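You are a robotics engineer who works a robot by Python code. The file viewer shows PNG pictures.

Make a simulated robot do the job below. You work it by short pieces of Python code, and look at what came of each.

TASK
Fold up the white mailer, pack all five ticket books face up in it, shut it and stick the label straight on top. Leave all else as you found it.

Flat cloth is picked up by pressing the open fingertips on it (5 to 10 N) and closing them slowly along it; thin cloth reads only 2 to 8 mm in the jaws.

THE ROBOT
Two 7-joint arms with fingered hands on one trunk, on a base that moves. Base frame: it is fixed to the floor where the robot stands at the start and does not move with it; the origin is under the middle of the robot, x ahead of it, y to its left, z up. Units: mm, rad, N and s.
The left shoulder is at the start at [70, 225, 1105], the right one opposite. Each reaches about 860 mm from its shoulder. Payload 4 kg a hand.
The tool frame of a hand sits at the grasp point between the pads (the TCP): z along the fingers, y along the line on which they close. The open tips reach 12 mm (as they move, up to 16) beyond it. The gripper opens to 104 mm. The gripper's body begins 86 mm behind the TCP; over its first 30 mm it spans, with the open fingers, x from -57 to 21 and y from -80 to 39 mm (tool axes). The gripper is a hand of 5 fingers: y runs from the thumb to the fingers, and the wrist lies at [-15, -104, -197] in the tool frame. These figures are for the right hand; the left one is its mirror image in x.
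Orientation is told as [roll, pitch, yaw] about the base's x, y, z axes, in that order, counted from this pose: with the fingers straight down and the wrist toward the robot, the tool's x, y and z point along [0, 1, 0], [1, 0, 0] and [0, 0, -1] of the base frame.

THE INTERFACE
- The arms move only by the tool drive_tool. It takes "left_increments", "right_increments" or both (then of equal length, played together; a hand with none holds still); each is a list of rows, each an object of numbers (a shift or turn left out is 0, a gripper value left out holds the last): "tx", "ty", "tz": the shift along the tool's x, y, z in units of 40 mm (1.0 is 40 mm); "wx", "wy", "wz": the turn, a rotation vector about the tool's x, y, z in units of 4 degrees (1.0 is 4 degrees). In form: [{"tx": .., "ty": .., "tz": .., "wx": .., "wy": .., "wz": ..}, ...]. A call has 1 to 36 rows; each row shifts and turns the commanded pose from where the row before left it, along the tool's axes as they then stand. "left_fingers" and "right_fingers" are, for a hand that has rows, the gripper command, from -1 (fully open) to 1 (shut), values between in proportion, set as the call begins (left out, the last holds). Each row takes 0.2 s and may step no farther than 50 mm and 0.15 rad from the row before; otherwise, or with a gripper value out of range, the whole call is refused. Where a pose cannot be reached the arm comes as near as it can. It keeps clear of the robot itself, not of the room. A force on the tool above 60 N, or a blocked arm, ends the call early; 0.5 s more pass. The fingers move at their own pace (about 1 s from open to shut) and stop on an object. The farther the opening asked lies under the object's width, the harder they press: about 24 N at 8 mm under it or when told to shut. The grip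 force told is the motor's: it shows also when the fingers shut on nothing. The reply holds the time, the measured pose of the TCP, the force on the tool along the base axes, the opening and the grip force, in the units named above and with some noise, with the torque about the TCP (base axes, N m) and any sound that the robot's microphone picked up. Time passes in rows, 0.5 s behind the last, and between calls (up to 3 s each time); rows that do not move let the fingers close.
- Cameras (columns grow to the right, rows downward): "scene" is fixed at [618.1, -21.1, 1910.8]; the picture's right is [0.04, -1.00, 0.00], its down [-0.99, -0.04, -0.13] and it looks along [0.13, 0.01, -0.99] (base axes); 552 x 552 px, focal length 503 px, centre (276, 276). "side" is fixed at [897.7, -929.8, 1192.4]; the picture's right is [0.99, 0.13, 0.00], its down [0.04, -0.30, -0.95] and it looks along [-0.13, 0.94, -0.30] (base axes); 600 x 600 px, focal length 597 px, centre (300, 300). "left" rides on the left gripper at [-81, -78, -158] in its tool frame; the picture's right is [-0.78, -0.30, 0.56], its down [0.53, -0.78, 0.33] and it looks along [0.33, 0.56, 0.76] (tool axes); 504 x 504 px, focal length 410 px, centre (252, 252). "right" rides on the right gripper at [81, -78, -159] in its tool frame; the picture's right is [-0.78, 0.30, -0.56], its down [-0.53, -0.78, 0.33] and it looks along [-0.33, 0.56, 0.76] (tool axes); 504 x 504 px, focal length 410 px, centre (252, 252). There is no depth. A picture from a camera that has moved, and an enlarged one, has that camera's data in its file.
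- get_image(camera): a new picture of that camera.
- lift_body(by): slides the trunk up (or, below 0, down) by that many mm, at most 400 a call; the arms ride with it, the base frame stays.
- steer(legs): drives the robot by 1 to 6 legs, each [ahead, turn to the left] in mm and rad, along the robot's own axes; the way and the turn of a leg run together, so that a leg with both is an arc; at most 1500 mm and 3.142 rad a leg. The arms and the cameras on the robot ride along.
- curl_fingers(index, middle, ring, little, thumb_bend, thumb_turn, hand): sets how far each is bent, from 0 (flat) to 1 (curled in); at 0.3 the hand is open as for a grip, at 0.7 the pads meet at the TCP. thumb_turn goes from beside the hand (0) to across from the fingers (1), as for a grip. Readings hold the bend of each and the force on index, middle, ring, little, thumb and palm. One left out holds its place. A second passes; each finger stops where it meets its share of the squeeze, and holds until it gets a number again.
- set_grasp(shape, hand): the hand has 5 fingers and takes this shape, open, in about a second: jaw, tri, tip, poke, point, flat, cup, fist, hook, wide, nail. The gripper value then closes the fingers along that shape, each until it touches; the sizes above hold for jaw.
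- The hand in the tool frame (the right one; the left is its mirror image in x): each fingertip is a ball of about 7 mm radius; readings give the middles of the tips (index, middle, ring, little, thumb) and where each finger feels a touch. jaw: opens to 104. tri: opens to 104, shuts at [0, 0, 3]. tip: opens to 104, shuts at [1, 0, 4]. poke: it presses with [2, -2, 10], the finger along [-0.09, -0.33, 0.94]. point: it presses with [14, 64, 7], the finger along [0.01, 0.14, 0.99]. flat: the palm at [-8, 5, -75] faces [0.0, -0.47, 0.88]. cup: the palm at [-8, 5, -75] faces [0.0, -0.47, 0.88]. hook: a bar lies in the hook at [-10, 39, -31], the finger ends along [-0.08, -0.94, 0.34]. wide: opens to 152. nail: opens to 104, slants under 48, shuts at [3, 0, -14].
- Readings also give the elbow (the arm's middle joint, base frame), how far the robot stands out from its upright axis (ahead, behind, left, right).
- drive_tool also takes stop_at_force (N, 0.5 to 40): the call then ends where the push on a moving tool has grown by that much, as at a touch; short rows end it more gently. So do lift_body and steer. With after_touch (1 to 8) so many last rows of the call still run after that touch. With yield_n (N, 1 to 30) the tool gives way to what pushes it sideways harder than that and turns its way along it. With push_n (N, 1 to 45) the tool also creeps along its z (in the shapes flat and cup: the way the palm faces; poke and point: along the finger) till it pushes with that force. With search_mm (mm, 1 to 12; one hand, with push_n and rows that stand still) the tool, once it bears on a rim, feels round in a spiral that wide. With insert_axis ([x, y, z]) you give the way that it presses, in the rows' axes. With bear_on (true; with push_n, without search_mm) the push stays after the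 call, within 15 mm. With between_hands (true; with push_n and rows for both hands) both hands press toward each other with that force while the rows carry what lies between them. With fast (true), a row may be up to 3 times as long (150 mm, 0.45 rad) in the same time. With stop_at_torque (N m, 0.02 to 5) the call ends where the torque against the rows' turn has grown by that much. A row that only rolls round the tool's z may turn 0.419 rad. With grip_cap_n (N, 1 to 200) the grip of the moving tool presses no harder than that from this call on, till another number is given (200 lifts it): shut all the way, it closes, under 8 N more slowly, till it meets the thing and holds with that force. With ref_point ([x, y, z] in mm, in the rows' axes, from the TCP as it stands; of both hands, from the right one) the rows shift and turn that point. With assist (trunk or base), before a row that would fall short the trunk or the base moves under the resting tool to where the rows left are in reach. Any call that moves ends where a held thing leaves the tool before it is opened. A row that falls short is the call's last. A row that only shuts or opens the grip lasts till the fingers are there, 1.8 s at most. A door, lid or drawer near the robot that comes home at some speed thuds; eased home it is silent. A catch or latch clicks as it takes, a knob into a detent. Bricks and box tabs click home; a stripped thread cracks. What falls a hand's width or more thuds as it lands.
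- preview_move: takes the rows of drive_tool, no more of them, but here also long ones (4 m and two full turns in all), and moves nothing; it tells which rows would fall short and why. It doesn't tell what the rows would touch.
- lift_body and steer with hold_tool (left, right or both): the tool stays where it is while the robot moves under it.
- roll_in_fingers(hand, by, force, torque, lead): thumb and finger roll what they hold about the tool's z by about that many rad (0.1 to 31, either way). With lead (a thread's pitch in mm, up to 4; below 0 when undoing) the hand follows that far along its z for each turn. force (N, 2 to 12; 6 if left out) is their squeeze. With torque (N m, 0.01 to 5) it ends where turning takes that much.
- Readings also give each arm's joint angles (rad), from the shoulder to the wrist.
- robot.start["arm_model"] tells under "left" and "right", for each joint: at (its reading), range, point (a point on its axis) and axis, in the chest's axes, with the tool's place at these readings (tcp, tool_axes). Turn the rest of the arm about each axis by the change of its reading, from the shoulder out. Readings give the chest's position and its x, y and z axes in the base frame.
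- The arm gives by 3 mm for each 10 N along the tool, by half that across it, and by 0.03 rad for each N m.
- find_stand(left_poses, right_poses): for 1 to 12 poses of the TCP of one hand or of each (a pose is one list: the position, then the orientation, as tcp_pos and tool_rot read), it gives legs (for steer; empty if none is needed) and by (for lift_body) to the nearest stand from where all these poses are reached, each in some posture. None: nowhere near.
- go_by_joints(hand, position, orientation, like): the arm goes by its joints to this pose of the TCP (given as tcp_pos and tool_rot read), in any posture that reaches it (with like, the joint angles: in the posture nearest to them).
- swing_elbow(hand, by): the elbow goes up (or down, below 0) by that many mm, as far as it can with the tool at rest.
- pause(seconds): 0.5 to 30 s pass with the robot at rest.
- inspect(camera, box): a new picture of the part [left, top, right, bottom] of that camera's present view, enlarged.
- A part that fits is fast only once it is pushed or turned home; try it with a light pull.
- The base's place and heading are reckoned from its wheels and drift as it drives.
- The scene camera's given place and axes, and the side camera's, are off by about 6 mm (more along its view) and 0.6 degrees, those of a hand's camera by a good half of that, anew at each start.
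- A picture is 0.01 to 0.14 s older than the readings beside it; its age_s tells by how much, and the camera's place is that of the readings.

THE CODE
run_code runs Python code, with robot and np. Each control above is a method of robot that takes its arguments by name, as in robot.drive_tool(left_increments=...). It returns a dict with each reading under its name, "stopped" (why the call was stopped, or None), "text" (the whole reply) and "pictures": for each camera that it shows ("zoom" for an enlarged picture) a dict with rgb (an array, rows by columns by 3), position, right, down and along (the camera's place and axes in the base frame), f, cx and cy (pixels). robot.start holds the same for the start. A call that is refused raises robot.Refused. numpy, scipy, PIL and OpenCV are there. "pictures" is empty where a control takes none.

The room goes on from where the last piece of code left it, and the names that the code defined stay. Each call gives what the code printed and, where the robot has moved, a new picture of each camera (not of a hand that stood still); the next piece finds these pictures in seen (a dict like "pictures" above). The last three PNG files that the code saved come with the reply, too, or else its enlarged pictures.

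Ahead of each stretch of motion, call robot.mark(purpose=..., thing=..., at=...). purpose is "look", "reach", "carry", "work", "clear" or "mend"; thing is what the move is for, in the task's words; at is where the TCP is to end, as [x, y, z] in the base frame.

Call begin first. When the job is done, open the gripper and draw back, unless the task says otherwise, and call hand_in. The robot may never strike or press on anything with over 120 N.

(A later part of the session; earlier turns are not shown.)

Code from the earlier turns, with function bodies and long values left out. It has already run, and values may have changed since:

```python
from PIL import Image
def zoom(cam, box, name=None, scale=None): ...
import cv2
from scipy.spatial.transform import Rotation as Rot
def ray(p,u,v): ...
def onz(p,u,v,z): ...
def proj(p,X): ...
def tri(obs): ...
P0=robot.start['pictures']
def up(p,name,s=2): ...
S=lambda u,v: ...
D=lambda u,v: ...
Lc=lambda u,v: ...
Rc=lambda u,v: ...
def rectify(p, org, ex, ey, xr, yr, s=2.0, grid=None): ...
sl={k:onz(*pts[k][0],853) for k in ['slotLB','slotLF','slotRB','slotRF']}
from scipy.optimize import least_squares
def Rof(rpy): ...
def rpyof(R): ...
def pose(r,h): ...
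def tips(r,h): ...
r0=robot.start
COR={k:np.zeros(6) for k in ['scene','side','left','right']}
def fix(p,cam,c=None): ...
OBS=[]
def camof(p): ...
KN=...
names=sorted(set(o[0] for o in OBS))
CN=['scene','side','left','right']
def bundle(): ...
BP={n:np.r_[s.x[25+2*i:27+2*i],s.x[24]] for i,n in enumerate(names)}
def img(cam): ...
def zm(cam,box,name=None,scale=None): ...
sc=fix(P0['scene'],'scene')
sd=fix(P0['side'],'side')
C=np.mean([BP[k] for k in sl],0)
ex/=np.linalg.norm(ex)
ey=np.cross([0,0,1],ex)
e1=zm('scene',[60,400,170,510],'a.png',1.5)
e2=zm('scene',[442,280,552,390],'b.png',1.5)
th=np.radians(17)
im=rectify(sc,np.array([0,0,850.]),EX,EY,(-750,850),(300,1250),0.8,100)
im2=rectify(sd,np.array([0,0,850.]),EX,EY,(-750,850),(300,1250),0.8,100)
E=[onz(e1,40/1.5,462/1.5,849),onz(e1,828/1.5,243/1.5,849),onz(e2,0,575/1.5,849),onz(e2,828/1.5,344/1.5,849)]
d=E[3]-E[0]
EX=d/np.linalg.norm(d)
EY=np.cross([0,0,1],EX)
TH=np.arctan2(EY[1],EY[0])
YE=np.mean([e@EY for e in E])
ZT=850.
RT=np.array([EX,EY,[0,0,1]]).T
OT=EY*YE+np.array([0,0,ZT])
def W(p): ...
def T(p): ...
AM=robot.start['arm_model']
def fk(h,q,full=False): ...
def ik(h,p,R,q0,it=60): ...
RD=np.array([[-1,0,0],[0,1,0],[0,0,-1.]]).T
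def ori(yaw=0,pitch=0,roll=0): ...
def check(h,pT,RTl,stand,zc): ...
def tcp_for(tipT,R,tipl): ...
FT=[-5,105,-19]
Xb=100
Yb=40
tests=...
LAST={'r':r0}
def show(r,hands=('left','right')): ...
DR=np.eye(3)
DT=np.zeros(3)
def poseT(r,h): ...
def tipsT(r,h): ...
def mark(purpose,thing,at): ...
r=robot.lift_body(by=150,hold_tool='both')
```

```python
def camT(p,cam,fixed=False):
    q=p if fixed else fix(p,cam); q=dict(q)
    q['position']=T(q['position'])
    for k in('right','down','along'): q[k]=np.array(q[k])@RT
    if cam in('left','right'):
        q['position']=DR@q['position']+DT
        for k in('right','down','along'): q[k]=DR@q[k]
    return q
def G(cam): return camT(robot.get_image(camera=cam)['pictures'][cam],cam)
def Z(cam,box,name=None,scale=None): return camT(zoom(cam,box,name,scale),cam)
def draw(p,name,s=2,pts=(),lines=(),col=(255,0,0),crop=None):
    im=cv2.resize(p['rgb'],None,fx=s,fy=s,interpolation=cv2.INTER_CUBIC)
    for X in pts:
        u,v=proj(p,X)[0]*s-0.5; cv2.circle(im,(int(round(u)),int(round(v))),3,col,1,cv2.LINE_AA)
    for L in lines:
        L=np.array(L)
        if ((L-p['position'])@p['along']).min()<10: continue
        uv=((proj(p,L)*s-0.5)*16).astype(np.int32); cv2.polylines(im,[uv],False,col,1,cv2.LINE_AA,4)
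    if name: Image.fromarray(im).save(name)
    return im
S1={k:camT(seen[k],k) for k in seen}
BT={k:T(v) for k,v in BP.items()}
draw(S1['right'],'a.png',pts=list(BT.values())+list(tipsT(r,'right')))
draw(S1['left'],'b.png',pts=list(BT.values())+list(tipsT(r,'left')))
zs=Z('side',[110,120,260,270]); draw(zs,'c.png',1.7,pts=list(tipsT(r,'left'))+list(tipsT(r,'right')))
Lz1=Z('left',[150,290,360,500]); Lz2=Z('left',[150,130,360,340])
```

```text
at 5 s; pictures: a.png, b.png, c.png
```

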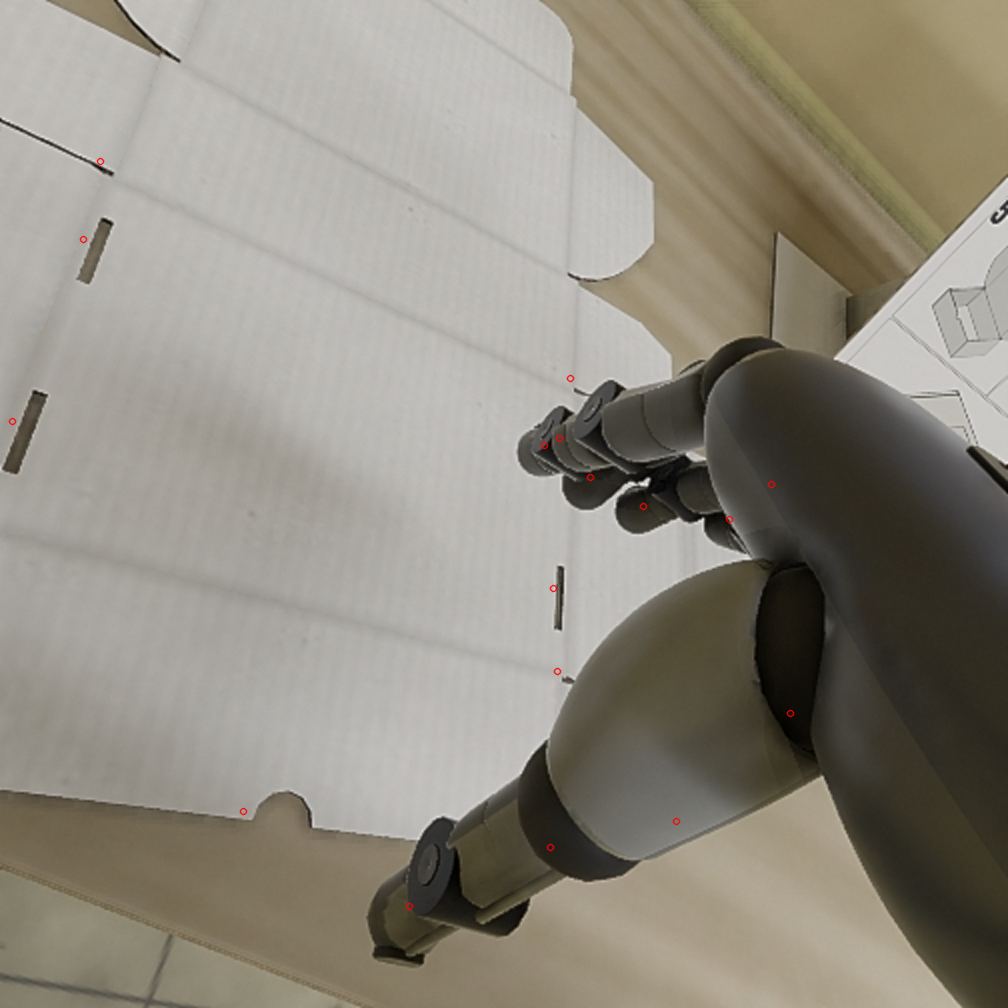

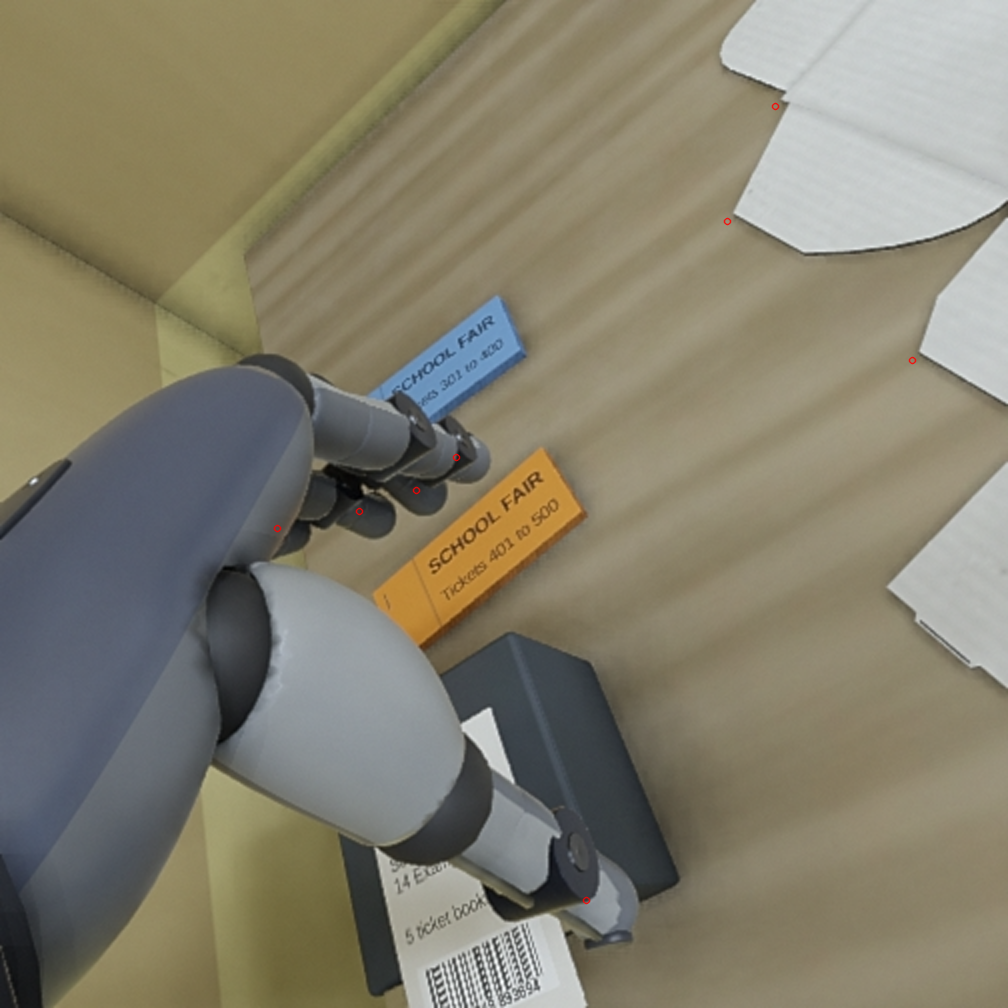

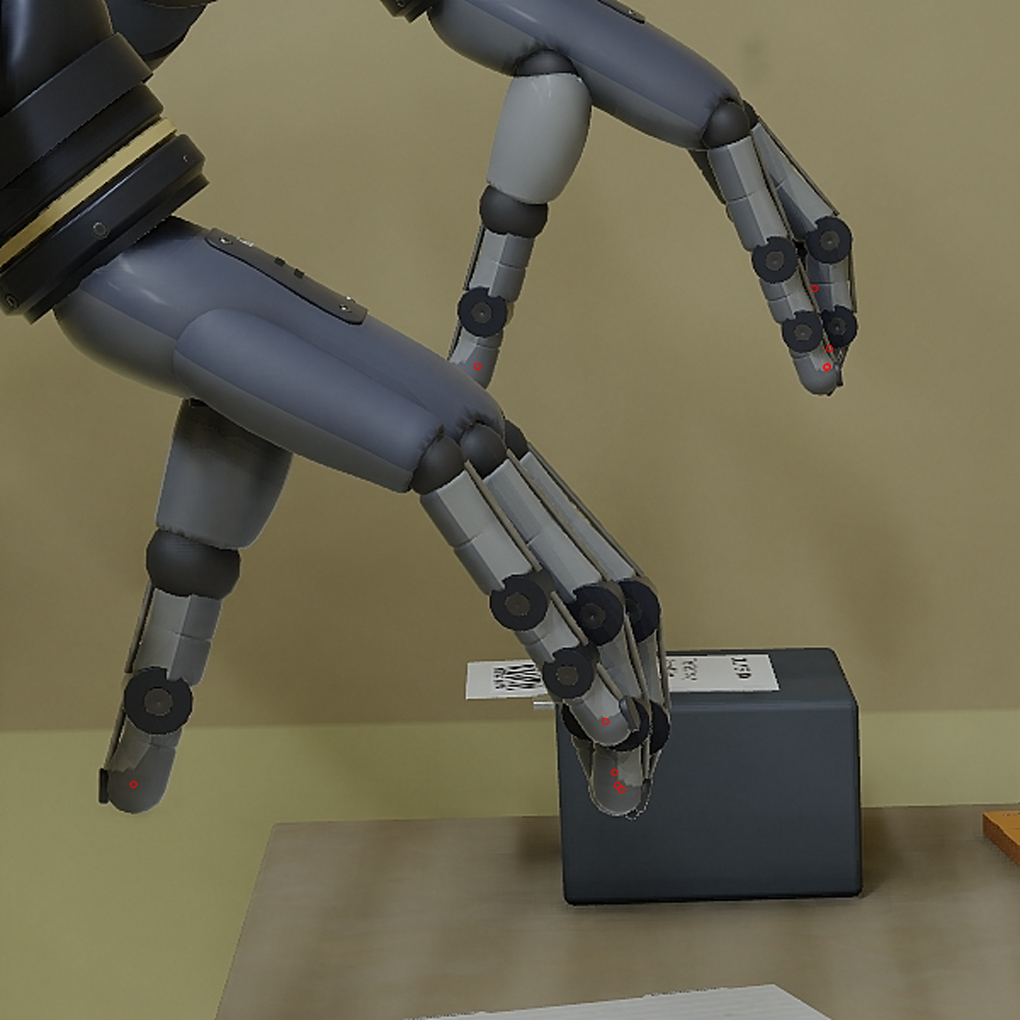

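```python
r1=r
OB=[(n,c,p,u,v,sg,0) for n,c,p,u,v,sg in OBS]
sr,slf=seen['right'],seen['left']
for n,u,v in [('slotLB',95,250),('slotLF',25,432),('slotRF',560,598),('cLB',112,174),('cRB',574,390),('cRF',563,679),('notchL',252,820)]: OB.append((n,'right',sr,u/2,v/2,0.8,1))
for n,u,v in [('lidL',782,98),('wingL',734,214),('earLB',919,352)]: OB.append((n,'left',slf,u/2,v/2,0.8,1))
zraw=zoom('side',[110,120,260,270])
KN2=[(X,c,p,u,v,0) for X,c,p,u,v in KN if c in('side','scene')]
a=tips(r1,'right');b=tips(r1,'left')
KN2+=[(a[4],'side',zraw,136/1.7,781/1.7,1),(a[3],'side',zraw,608/1.7,722/1.7,1),(a[2],'side',zraw,618/1.7,788/1.7,1),(b[0],'side',zraw,820/1.7,372/1.7,1)]
# averaged fingertip places in the hand cameras (tool frame known well)
def mvp(p,d,ctr):
    Rz=Rot.from_euler('z',d[2]).as_matrix(); q=dict(p); q['position']=Rz@(q['position']-ctr)+ctr+np.r_[d[:2],0]
    for k in('right','down','along'): q[k]=Rz@q[k]
    return q
ctr=np.array([100,14,0.])
def bundle2():
    def res(x):
        out=[];cs={c:x[6*i:6*i+6] for i,c in enumerate(CN)};z=x[24];d=x[25:28];X={n:np.r_[x[28+2*i:30+2*i],z] for i,n in enumerate(names)}
        Rz=Rot.from_euler('z',d[2]).as_matrix()
        for c in CN:
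            s=1 if c in('scene','side') else 0.6
            out+=list(cs[c][:3]/(0.007*s))+list(cs[c][3:]/(np.array([4,4,8])*s))
        out+=list(d/[4,4,0.02])
        for n,c,p,u,v,sg,ep in OB:
            q=fix(p,c,cs[c])
            if ep: q=mvp(q,d,ctr)
            out+=list((proj(q,X[n])[0]-[u,v])/sg)
        for Xk,c,p,u,v,ep in KN2:
            if ep: Xk=Rz@(Xk-ctr)+ctr+np.r_[d[:2],0]
            out+=list((proj(fix(p,c,cs[c]),Xk)[0]-[u,v])*np.linalg.norm(Xk-p['position'])/p['f']/1.2)
        for Xk,c,p,u,v in KN:
            if c in('left','right'): out+=list((proj(fix(p,c,cs[c]),Xk)[0]-[u,v])*np.linalg.norm(Xk-p['position'])/p['f']/2.0)
        return np.array(out)
    return least_squares(res,np.r_[np.concatenate([COR[c] for c in CN]),852.6,0,0,0,np.ravel([BP[n][:2] for n in names])],x_scale='jac',loss='soft_l1')
s2=bundle2()
for i,c in enumerate(CN): COR[c]=s2.x[6*i:6*i+6]; print(c,np.degrees(COR[c][:3])*10,COR[c][3:])
d=s2.x[25:28];print('z',s2.x[24],'drift',d[:2],np.degrees(d[2]),'cost',s2.cost,np.abs(s2.fun).max())
BP={n:np.r_[s2.x[28+2*i:30+2*i],s2.x[24]] for i,n in enumerate(names)}; BT={k:T(v) for k,v in BP.items()}
DR=Rot.from_euler('z',d[2]).as_matrix(); DT=T(ctr)-DR@T(ctr)+np.r_[d[:2],0]@RT
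Cb=np.mean([BT[k] for k in sl],0); e=(BT['slotRB']+BT['slotRF']-BT['slotLB']-BT['slotLF']); print(Cb,np.degrees(np.arctan2(e[1],e[0])),np.linalg.norm(e)/2)
e1=Z('scene',[60,400,170,510]); e2=Z('scene',[442,280,552,390])
print(onz(e1,40/1.5,462/1.5,-1),onz(e1,828/1.5,243/1.5,-1),onz(e2,0,575/1.5,-1),onz(e2,828/1.5,344/1.5,-1))
show(r1)
pzT=Z('scene',[70,140,370,440])
yawb=np.arctan2(e[1],e[0]);exb=np.array([np.cos(yawb),np.sin(yawb),0]);eyb=np.cross([0,0,1],exb)
Image.fromarray(rectify(Z('scene',[225,215,365,355]),Cb,exb,eyb,(80,300),(-110,110),5,10)).save('a.png')
Image.fromarray(rectify(Z('scene',[120,130,280,290]),Cb,exb,eyb,(-10,210),(140,390),4,10)).save('b.png')
```

```text
scene [-1.8  0.  -2.8] [ 0.   2.1 -7.1]
side [ 1.4  1.1 -5.1] [ 2.9 -0.9  4.1]
left [ 3.7 -0.9  1.7] [ 2.9  1.8 -7.8]
right [-2.9  0.2  1.3] [-2.1  1.1  2.6]
z 852.9543682617748 drift [0.2 0.7] 0.4321817790304208 cost 28.92120937991762 1.8147280084817794
[101.4 189.3   3. ] 15.620283449827005 228.7005393900882
[-272.6    0.    -1. ] [-52.4   0.   -1. ] [534.9   0.6  -1. ] [778.9   0.8  -1. ]
L t=4.6 p[-264.2  151.3  203. ] ypr[-0.  0.  0.] F[ 0.5 -0.7 -0.1] gap 103.8 ff[0.0, 0.1, 0.0, 0.0, 0.1, 0.0] q[0.61, 0.9, -0.38, 2.16, 0.8, -1.65, 0.68] elb[-460.6 -145.7  243.3]
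R t=4.6 p[130.2  73.2 141.7] ypr[-0.  -0.1  0. ] F[ 0.1 -0.7  0.4] gap 103.6 ff[0.0, 0.1, 0.0, 0.1, 0.0, 0.0] q[1.03, 0.73, -1.26, 2.37, 0.58, -1.73, 1.41] elb[451.7 -64.7 276.9]
at 5 s; pictures: a.png, b.png
```

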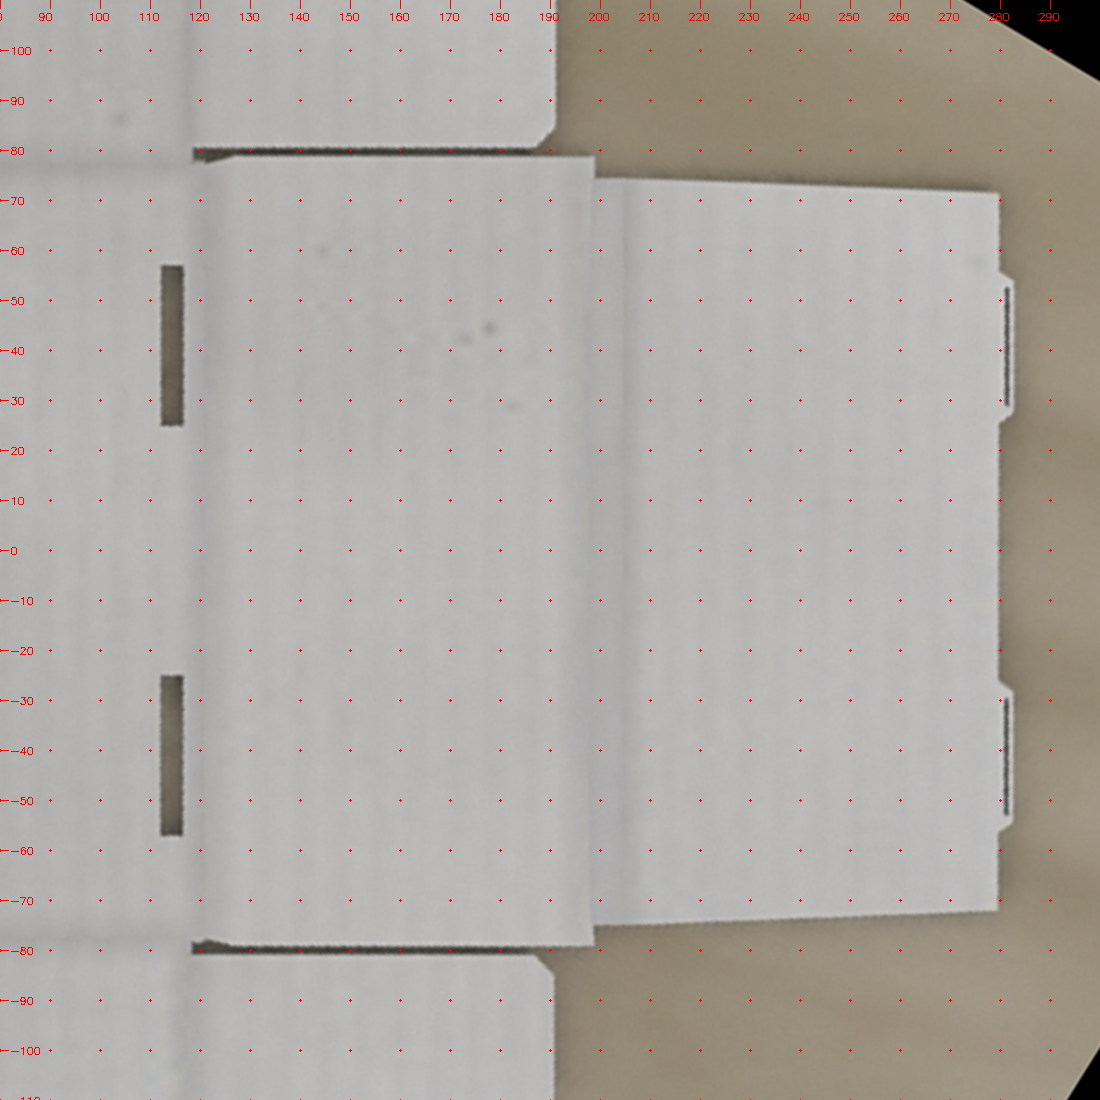

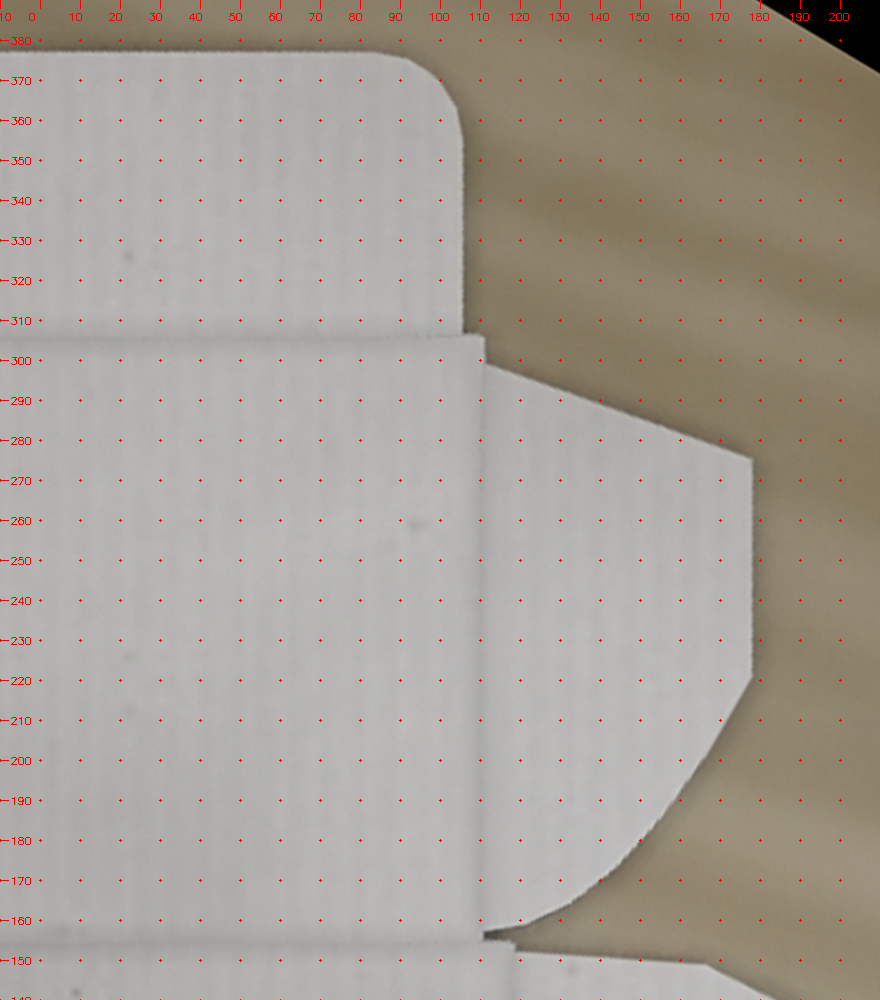

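```python
from scipy.interpolate import CubicSpline, PchipInterpolator
from scipy.spatial.transform import Slerp
CMD={h:poseT(r1,h) for h in('left','right')}
def sync(r,h): CMD[h]=poseT(r,h)
def dense(start,wps,smooth=True):
    P=np.array([start[0]]+[np.array(w[0],float) for w in wps]); Rs=Rot.from_matrix(np.array([start[1]]+[w[1] for w in wps]))
    seg=[max(1e-3,np.linalg.norm(P[i+1]-P[i]),(Rs[i].inv()*Rs[i+1]).magnitude()*250) for i in range(len(P)-1)]
    s=np.r_[0,np.cumsum(seg)]
    f=PchipInterpolator(s,P) if (smooth and len(P)>2) else (lambda t:np.stack([np.interp(t,s,P[:,k]) for k in range(3)],1))
    sl_=Slerp(s,Rs); return s[-1],f,sl_
def ease(n,a=0.25):
    t=(np.arange(n)+0.5)/n; v=np.minimum(1,np.minimum(t,1-t)/a+0.25) if a>0 else np.ones(n)
    return np.cumsum(v)/v.sum()
def sample(start,wps,step=35,n=None,smooth=True,a=0.25):
    L,f,sl_=dense(start,wps,smooth)
    k=n or max(1,int(np.ceil(L/step)))
    while True:
        t=np.minimum(ease(k,a)*L,L); P=f(t); Rm=sl_(t).as_matrix()
        PP=np.vstack([start[0],P]); RR=Rot.from_matrix(np.concatenate([[start[1]],Rm]))
        if n or (np.linalg.norm(np.diff(PP,axis=0),axis=1).max()<=min(49,step*1.05) and (RR[:-1].inv()*RR[1:]).magnitude().max()<=min(0.147,step*1.05/250)): break
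        k+=1
    return list(zip(P,Rm))
def rows(start,poses):
    out=[];p,R=start
    for p2,R2 in poses:
        t=R.T@(p2-p)/40; w=np.degrees(Rot.from_matrix(R.T@R2).as_rotvec())/4
        out.append({k:round(float(x),5) for k,x in zip(('tx','ty','tz','wx','wy','wz'),np.r_[t,w])}); p,R=p2,R2
    return out
def gv(gap): return float(np.clip(1-2*gap/104,-1,1))
def plan(left=None,right=None,step=35,smooth=True,a=0.25,n=None,hold=0):
    W_={h:w for h,w in(('left',left),('right',right)) if w is not None}
    k=n or max(len(sample(CMD[h],w,step,None,smooth,a)) for h,w in W_.items())
    out={h:sample(CMD[h],w,step,k,smooth,a) for h,w in W_.items()}
    for h in out: out[h]+= [out[h][-1]]*hold
    return out
def prev(pl):
    r=robot.preview_move(**{h+'_increments':rows(CMD[h],ps) for h,ps in pl.items()}); print(len(next(iter(pl.values()))),'rows:',r['text']); return r
def run(pl,quiet=False,**kw):
    r=robot.drive_tool(**{h+'_increments':rows(CMD[h],ps) for h,ps in pl.items()},**kw); LAST['r']=r
    for h,ps in pl.items():
        CMD[h]=ps[-1]
        if r.get('stopped') or 'push_n' in kw or 'yield_n' in kw: sync(r,h)
    if not quiet or r.get('stopped'):
        show(r,tuple(pl))
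        for h,ps in pl.items():
            p,R=poseT(r,h); print('   off',p-ps[-1][0],np.degrees(Rot.from_matrix(R@ps[-1][1].T).as_rotvec()))
    return r
# blank model
def blank(B,an):
    # B=(X,Y,yaw deg[,tilt deg about the table edge]); an: dict of fold angles (deg); mid-plane polygons in the table frame
    def Hm(o,ax,deg):
        R=Rot.from_rotvec(np.radians(deg)*np.array(ax,float)).as_matrix(); M=np.eye(4);M[:3,:3]=R;M[:3,3]=o-R@np.array(o,float); return M
    M0=np.eye(4);M0[:3,:3]=Rot.from_euler('z',B[2],degrees=True).as_matrix();M0[:3,3]=[B[0],B[1],1.5]
    if len(B)>3: M0=Hm([0,0,0],[1,0,0],B[3])@M0
    g=lambda k:an.get(k,0.); Ms={'bot':M0};Pl={'bot':[(-121.7,-77.5),(121.7,-77.5),(121.7,77.5),(-121.7,77.5)]}
    for k,sg in(('F',-1),('B',1)):
        Ms[k]=M0@Hm([0,sg*77.5,0],[sg,0,0],g(k)); Pl[k]=[(-118,sg*77.5),(118,sg*77.5),(118,sg*154.5),(-118,sg*154.5)]
        for s_,su in(('L',-1),('R',1)):
            Ms['e'+k+s_]=Ms[k]@Hm([su*117.5,0,0],[0,-su,0],g('e'+k+s_)); Pl['e'+k+s_]=[(su*u,sg*v) for u,v in[(117.5,80.7),(187.5,80.7),(191,84.5),(191,137),(166.5,149),(117.5,152)]]
    Ms['lid']=Ms['B']@Hm([0,154.5,0],[1,0,0],g('lid'));Pl['lid']=[(-110.7,154.5),(110.7,154.5),(110.7,305.8),(-110.7,305.8)]
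    Ms['tuck']=Ms['lid']@Hm([0,305.8,0],[1,0,0],g('tuck'));h=[(105.7,305.8),(105.7,355),(103,365),(97,372.5),(85,377)];Pl['tuck']=h+[(-u,v) for u,v in h[::-1]]
    for s_,su in(('L',-1),('R',1)):
        Ms['w'+s_]=Ms['lid']@Hm([su*110.7,0,0],[0,-su,0],g('w'+s_));Pl['w'+s_]=[(su*u,v) for u,v in[(110.7,157),(120,159),(133,165),(146,176),(160,193),(178,221),(178,275),(110.7,299)]]
        Ms['o'+s_]=M0@Hm([su*121.7,0,0],[0,-su,0],g('o'+s_));Pl['o'+s_]=[(su*u,v) for u,v in[(121.7,-79),(198,-79),(198,79),(121.7,79)]]
        Ms['r'+s_]=Ms['o'+s_]@Hm([su*198,0,0],[0,-su,0],g('i'+s_)/2);Pl['r'+s_]=[(su*u,v) for u,v in[(198,-75),(205.3,-75),(205.3,75),(198,75)]]
        Ms['i'+s_]=Ms['r'+s_]@Hm([su*205.3,0,0],[0,-su,0],g('i'+s_)/2);h=[(205.3,75),(279.6,72),(279.6,56),(282.7,54),(282.7,28),(279.6,26)];Pl['i'+s_]=[(su*u,v) for u,v in h+[(u,-v) for u,v in h[::-1]]]
        for j,sv in enumerate((-1,1)):
            Ms[f's{s_}{j}']=M0;Pl[f's{s_}{j}']=[(su*u,sv*v) for u,v in[(112.2,25),(116.7,25),(116.7,57),(112.2,57)]]
    return {k:(np.array([[u,v,0,1] for u,v in Pl[k]])@Ms[k].T)[:,:3] for k in Pl},Ms
def blines(B,an): return [np.vstack([p,p[:1]]) for p in blank(B,an)[0].values()]
BP0=(Cb[0],Cb[1],15.62)
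def bp(B,u,v,w=0): return np.array([B[0],B[1],0])+Rot.from_euler('z',B[2],degrees=True).apply([u,v,w])
pL=bp(BP0,0,-38,24)
pl=plan(left=[([-90,152,165],ori(7)),(pL+[-25,0,45],ori(14)),(pL,ori(15.62))], right=[([300,100,150],ori(35)),([400,180,130],ori(70))],step=42)
prev(pl)
```

```text
12 rows: every row is in reach
left fingertips at the last pose, as now bent (base frame): [[663.0, 99.0, 871.0], [655.0, 113.0, 870.0], [647.0, 128.0, 874.0], [636.0, 139.0, 893.0], [562.0, 40.0, 872.0]]
right fingertips at the last pose, as now bent (base frame): [[720.0, -136.0, 978.0], [737.0, -136.0, 977.0], [754.0, -137.0, 981.0], [769.0, -140.0, 1000.0], [720.0, -253.0, 979.0]]
at 5 s; pictures: scene, side
```

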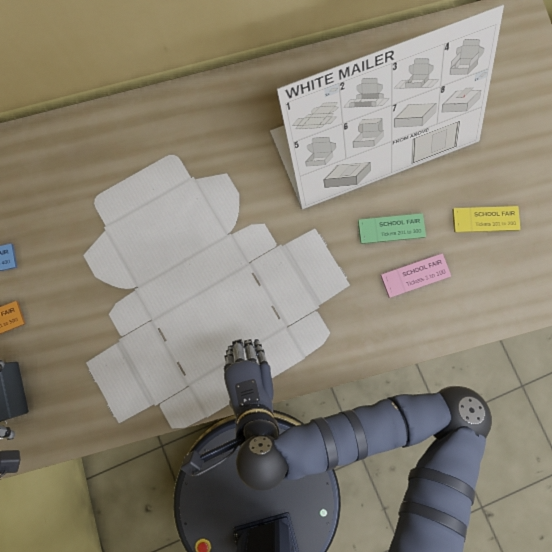

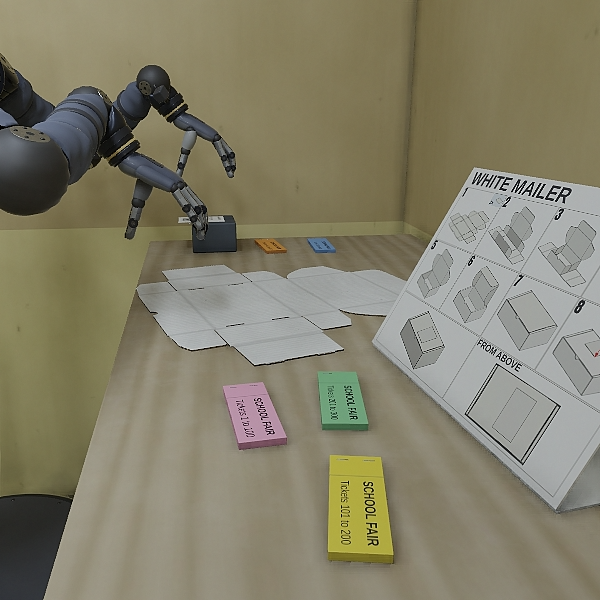

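```python
mark('reach','white mailer',bp(BP0,0,-38,14))
r=run(pl,left_fingers=gv(50)); print(np.array(r['left_fingertips']))
r=run(plan(left=[(bp(BP0,0,-38,10),ori(15.62))],step=4,a=0),stop_at_force=3); print(tipsT(r,'left'))
print(r['text'])
```

```text
L t=7.5 p[113.5 151.5  23.7] ypr[15.7 -0.1 -0.1] F[0.3 0.1 0.4] gap 49.3 ff[0.0, 0.0, 0.0, 0.1, 0.0, 0.1] q[0.85, -0.05, -1.32, 1.45, 0.17, -1.72, 1.54] elb[-168.3  -33.   191.7]
R t=7.5 p[399.7 178.5 132. ] ypr[69.9  0.1 -0.1] F[ 0.7 -0.7 -0.1] gap 103.6 ff[0.1, 0.0, 0.1, 0.0, 0.0, 0.1] q[1.07, 1.17, -1.1, 1.39, 1.97, -1.23, -1.16] elb[ 541.1 -155.3  341.5]
  > left joints allow a turn about the tool's z of: [2.967, -0.524]
  > right joints allow a turn about the tool's z of: [3.665, -2.094]
   off [ 1.9 -1.2 -0.3] [-0.1 -0.1  0.1]
   off [-0.3 -1.5  2. ] [ 0.1  0.  -0.1]
[[ -5.7  33.    4. ]
 [ 10.9  31.4   4. ]
 [ 27.3  32.3  -0.4]
 [ 42.7  35.1 -12. ]
 [  0.2 -33.1   3. ]]
STOPPED: stopped in row 4 (left hand): the force on the tool changed by as much as was asked; the commanded pose now lies on the row's line, as far along as the tool got
L t=8.9 p[113.6 151.2  15.6] ypr[15.7 -0.1 -0.1] F[-0.4  0.1  0.7] gap 50.0 ff[0.7, 0.0, 0.1, 0.0, 0.0, 0.0] q[0.9, -0.04, -1.4, 1.44, 0.23, -1.68, 1.6] elb[-171.7  -21.7  202.3]
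  > left joints allow a turn about the tool's z of: [2.967, -0.524]
  > stopped in row 4 (left hand): the force on the tool changed by as much as was asked; the commanded pose now lies on the row's line, as far along as the tool got
   off [ 2.  -1.5  5.6] [-0.1 -0.1  0.1]
[[110.2 184.5  11.5]
 [ 94.7 178.5  11.5]
 [ 78.6 174.9  15.9]
 [ 63.  173.4  27.4]
 [122.4 119.3  12.7]]
time: 8.9
left_tcp_pos: [611.3, 71.0, 865.6]
left_tool_rot: [-0.002, 0.002, 0.575]
left_ft_force: [0.0, 0.4, 0.7]
left_moment: [0.02, -0.02, -0.03]
left_finger_gap: 50.0
left_gripper_force: 0.1
left_shape: jaw
left_bend: [0.51, 0.51, 0.51, 0.51, 0.51, 1.0]
left_finger forces: [0.7, 0.0, 0.1, 0.0, 0.0, 0.0]
left_fingertips: [[-5.7, 33.0, 4.0], [10.9, 31.4, 4.0], [27.3, 32.3, -0.4], [42.7, 35.1, -12.0], [0.2, -33.1, 3.0]]
left_touch: [[-9.5, 33.7, 12.3], -, -, -, -]
left_joint angles: [0.901, -0.04, -1.4, 1.435, 0.232, -1.682, 1.602]
left_elbow: [359.6, 294.9, 1052.3]
right_tcp_pos: [722.1, -194.5, 980.2]
right_tool_rot: [-0.003, 0.001, 1.519]
right_ft_force: [-1.4, 0.4, -0.4]
right_moment: [0.0, -0.01, 0.01]
right_finger_gap: 103.6
right_gripper_force: 0.1
right_shape: jaw
right_bend: [0.3, 0.3, 0.3, 0.3, 0.3, 0.97]
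right_finger forces: [0.0, 0.0, 0.0, 0.0, 0.0, 0.0]
right_fingertips: [[6.2, 58.4, 3.1], [-11.2, 59.7, 4.0], [-27.9, 58.9, -0.4], [-42.9, 56.6, -19.0], [0.6, -58.8, 2.2]]
right_joint angles: [1.072, 1.168, -1.107, 1.388, 1.965, -1.23, -1.155]
right_elbow: [447.1, -423.4, 1194.1]
left joints allow a turn about the tool's z of: [2.967, -0.524]
trunk travel left (down, up): [-750.0, 190.0]
robot x, y, heading: [100.8, 13.5, 0.298]
stands out: [602.0, 270.0, 308.0, 589.0]
chest position: [99.8, 15.0, 1254.7]
chest axes: [[0.9553, 0.2957, 0.0], [-0.2957, 0.9553, 0.0002], [0.0001, -0.0002, 1.0]]
stopped in row 4 (left hand): the force on the tool changed by as much as was asked; the commanded pose now lies on the row's line, as far along as the tool got
at 9 s; pictures: scene, right, left, side
```

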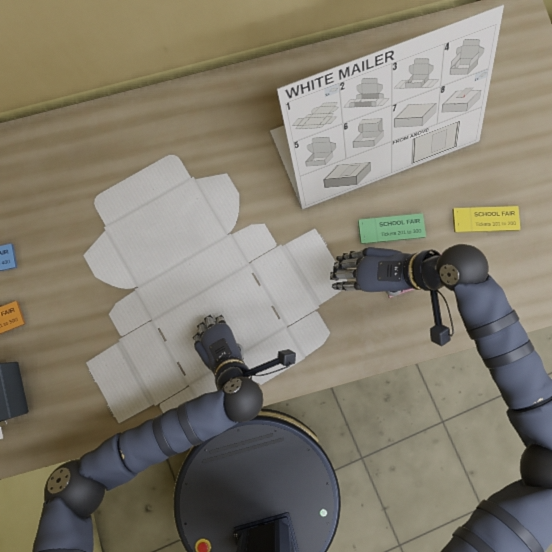

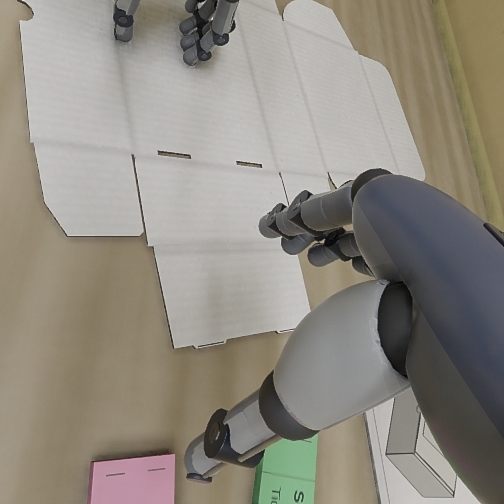

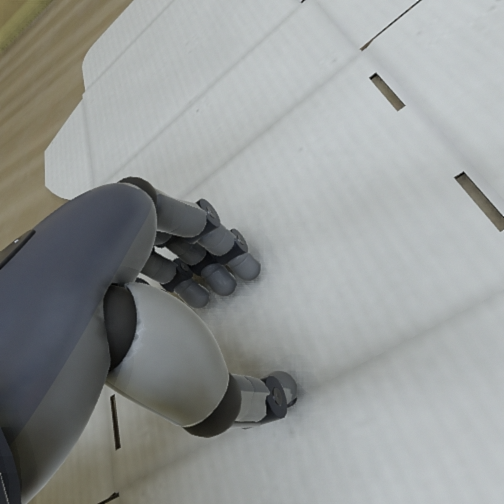

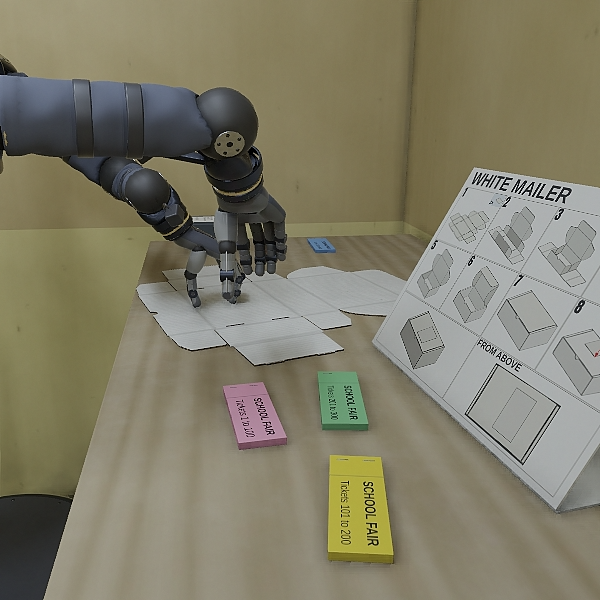

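```python
def Bmat(B):
    M=np.eye(4);M[:3,:3]=Rot.from_euler('z',B[2],degrees=True).as_matrix();M[:2,3]=B[:2];return M
def carry(h,B0,B1):
    M=Bmat(B1)@np.linalg.inv(Bmat(B0));p,R=CMD[h];return M[:3,:3]@p+M[:3,3],M[:3,:3]@R
B1=(80,38,0)
tgt=carry('left',BP0,B1); print(tgt[0])
mark('work','white mailer',tgt[0])
pl=plan(left=[tgt],step=20,a=0.3); pl['left']=[CMD['left']]*3+pl['left']
r=run(pl,push_n=6); print(tipsT(r,'left'))
p=Z('scene',[60,200,400,540]); draw(p,'a.png',2,lines=blines(B1,{}))
```

```text
[81.5 -2.  15.6]
L t=11.8 p[81.1  0.7 13.8] ypr[ 0.   0.6 -0.2] F[0.4 2.  6.5] gap 52.3 ff[4.1, 3.2, 0.1, 0.1, 0.0, 0.0] q[0.74, 0.15, -1.57, 2.0, 0.09, -1.85, 1.6] elb[-235.   -58.1  164.6]
  > left joints allow a turn about the tool's z of: [1.745, -0.175]
   off [-0.4  2.7 -1.8] [ 0.7 -0.1 -0. ]
[[ 88.1  33.3  10. ]
 [ 70.5  33.4  10.3]
 [ 53.8  32.9  14.5]
 [ 38.4  35.6  26.1]
 [ 80.6 -33.8   9.5]]
at 12 s; pictures: scene, left, side, a.png
```

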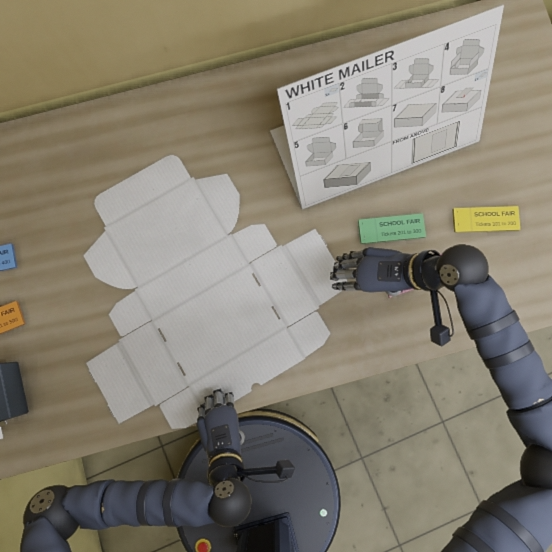

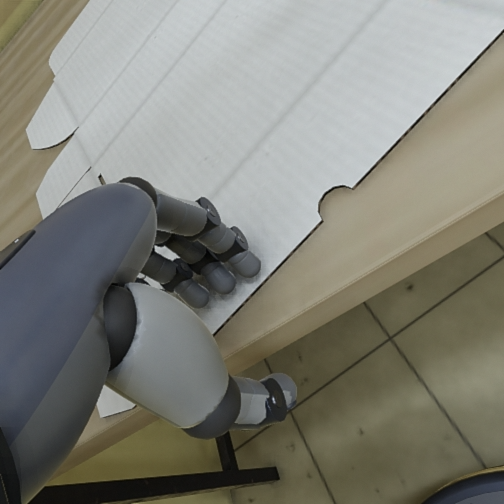

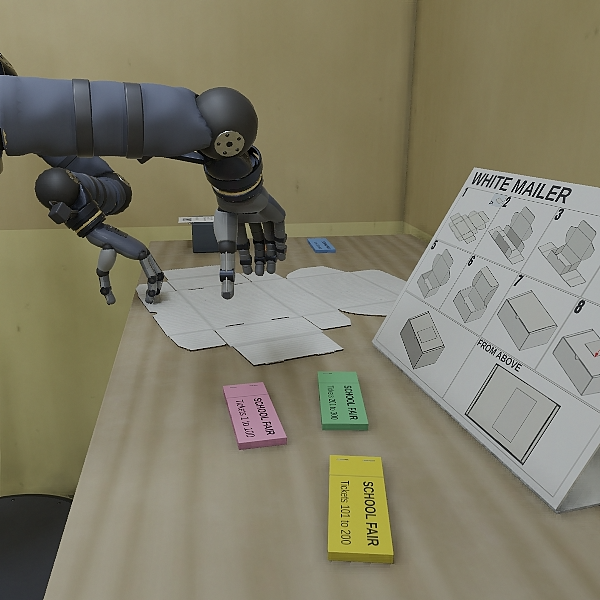

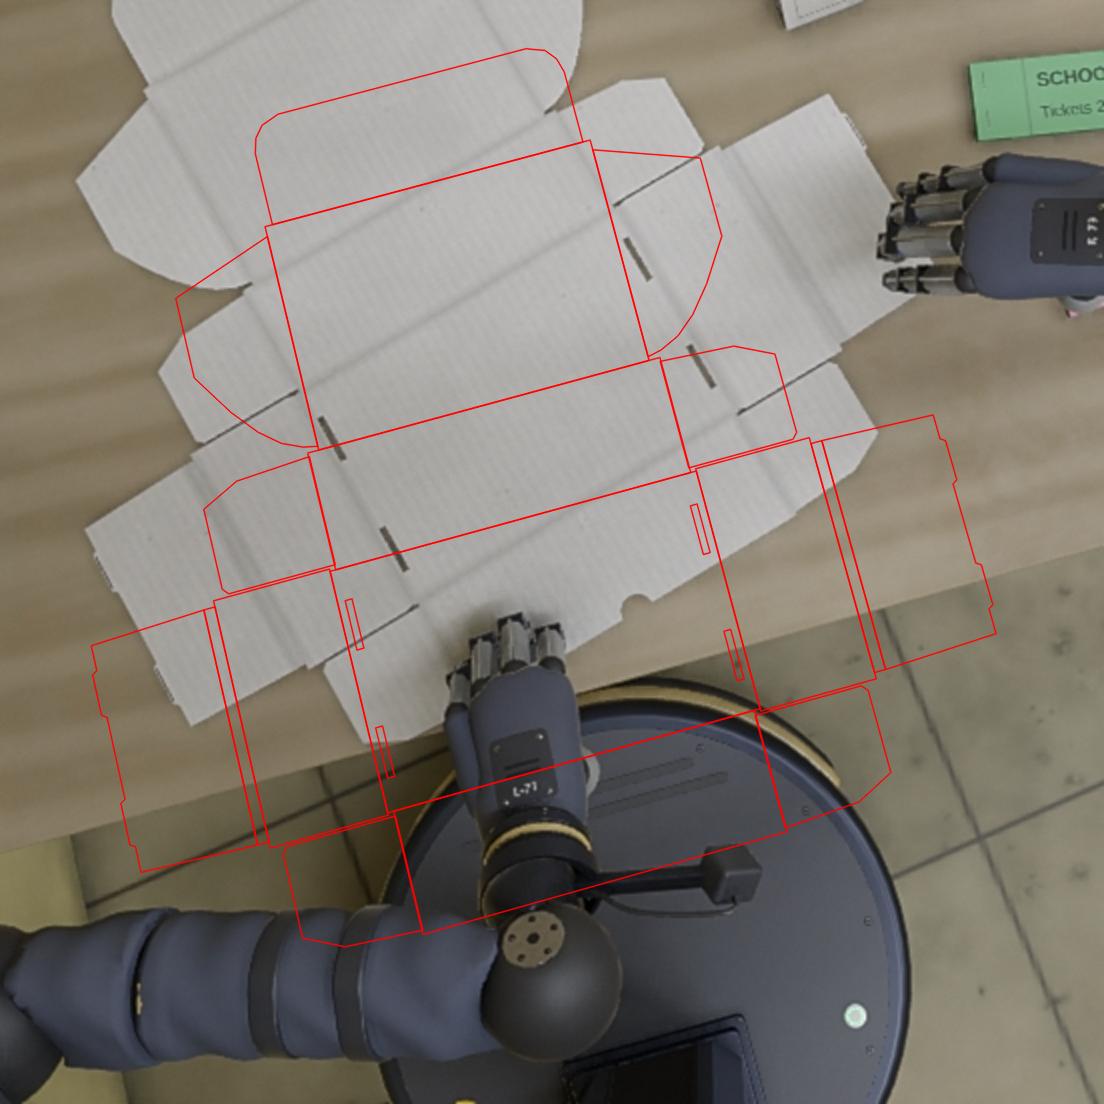

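```python
print(r['left_touch'],r['left_fingertips'],r['left_bend'])
for i in range(5):
    rr=robot.get_image(camera='left')
    if 'left_touch' in rr: print(rr['left_touch'],rr['left_fingertips'][:2],np.array(rr['left_ft_force'])@RT)
print(rr.keys())
zf=Z('side',[80,215,180,315],'a.png',1.7)
Z('left',[150,190,310,350],'b.png',1.8);
```

```text
[[-9.5, 34.9, 12.1], [8.9, 31.8, 12.5], None, None, None] [[-7.0, 32.6, 4.2], [10.6, 32.7, 3.8], [27.3, 32.3, -0.4], [42.7, 35.1, -12.0], [0.6, -34.5, 3.9]] [0.5, 0.5, 0.51, 0.51, 0.5, 1.0]
dict_keys(['stopped', 'text', 'taken', 'pictures'])
at 12 s; pictures: a.png, b.png
```

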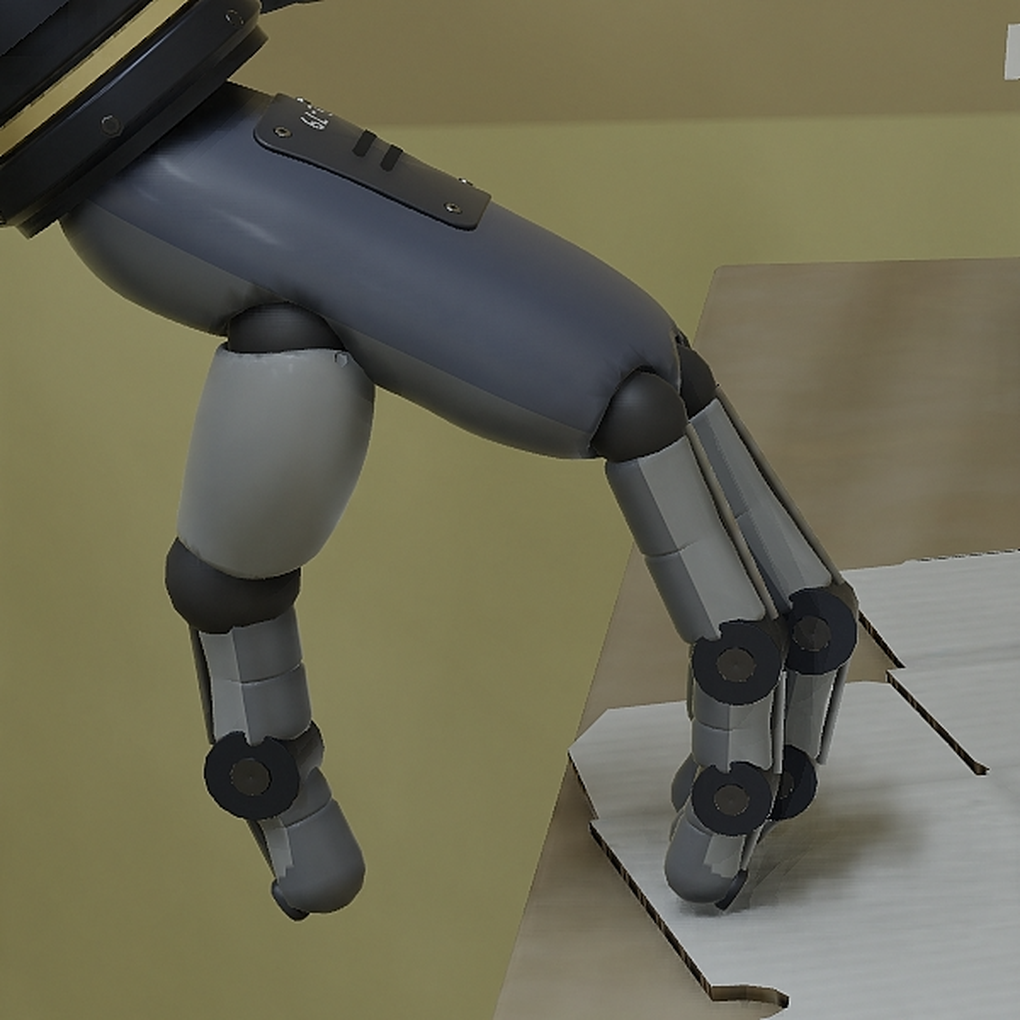

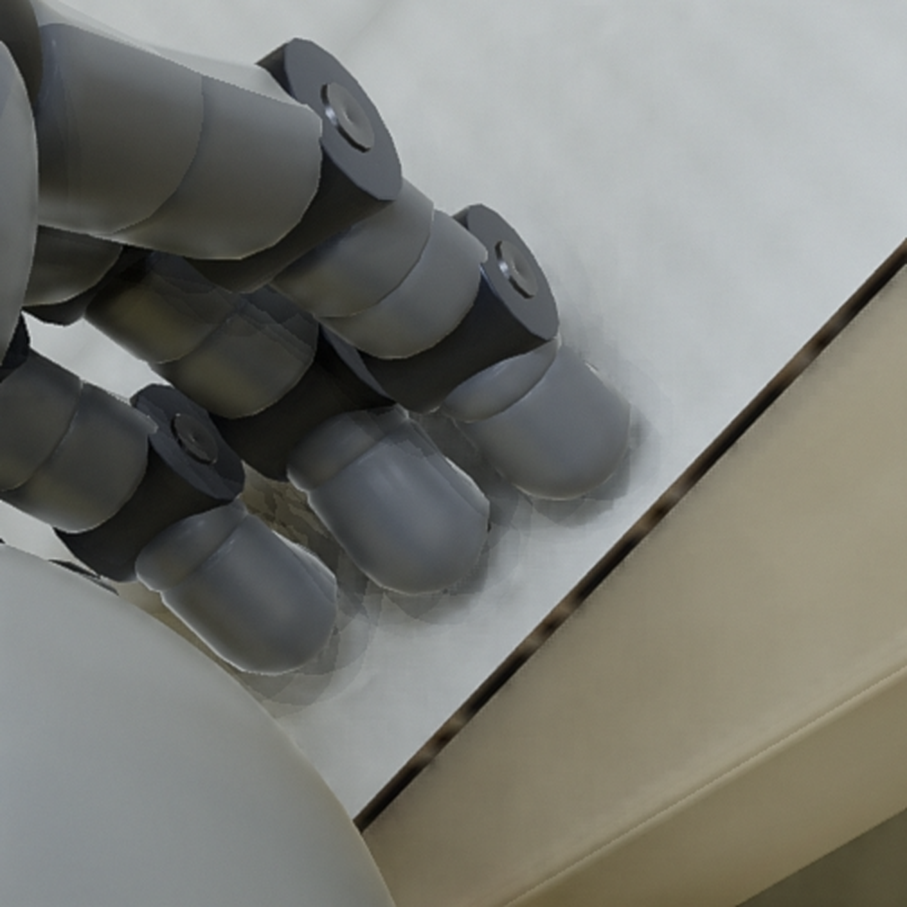

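```python
tp=bp(BP0,56,-43,30)
mark('mend','white mailer',bp(BP0,56,-43,10))
pl=plan(left=[([95,35,36],ori(3)),(tp,ori(15.62))],step=40)
r=run(pl,left_fingers=-1)
print(r['left_fingertips'])
r=robot.set_grasp(shape='wide',hand='left'); print(r['left_fingertips'],r['left_bend'],r['left_finger_gap'])
zw=Z('side',[150,190,290,330],'a.png',1.7)
```

```text
L t=13.5 p[166.4 160.3  26.2] ypr[15.2 -0.8  0.3] F[ 0.  -0.6 -0.3] gap 99.1 ff[0.1, 0.0, 0.0, 0.0, 0.0, 0.1] q[1.02, -0.2, -1.48, 1.22, 0.37, -1.63, 1.65] elb[-120.4  -10.8  238.7]
  > left joints allow a turn about the tool's z of: [2.443, -0.175]
   off [-0.5 -2.6 -3.8] [-0.8  0.1 -0.4]
[[-5.8, 58.9, 2.7], [10.5, 59.0, 4.4], [28.2, 59.8, 1.2], [42.6, 53.9, -16.4], [-0.6, -60.0, 1.0]]
[[-5.6, 82.5, -13.6], [11.3, 81.2, -12.1], [28.1, 78.7, -13.1], [43.7, 71.6, -31.5], [-1.7, -82.9, -14.3]] [0.15, 0.18, 0.16, 0.07, 0.0, 1.0] 150.0
at 14 s; pictures: scene, left, side, a.png
```

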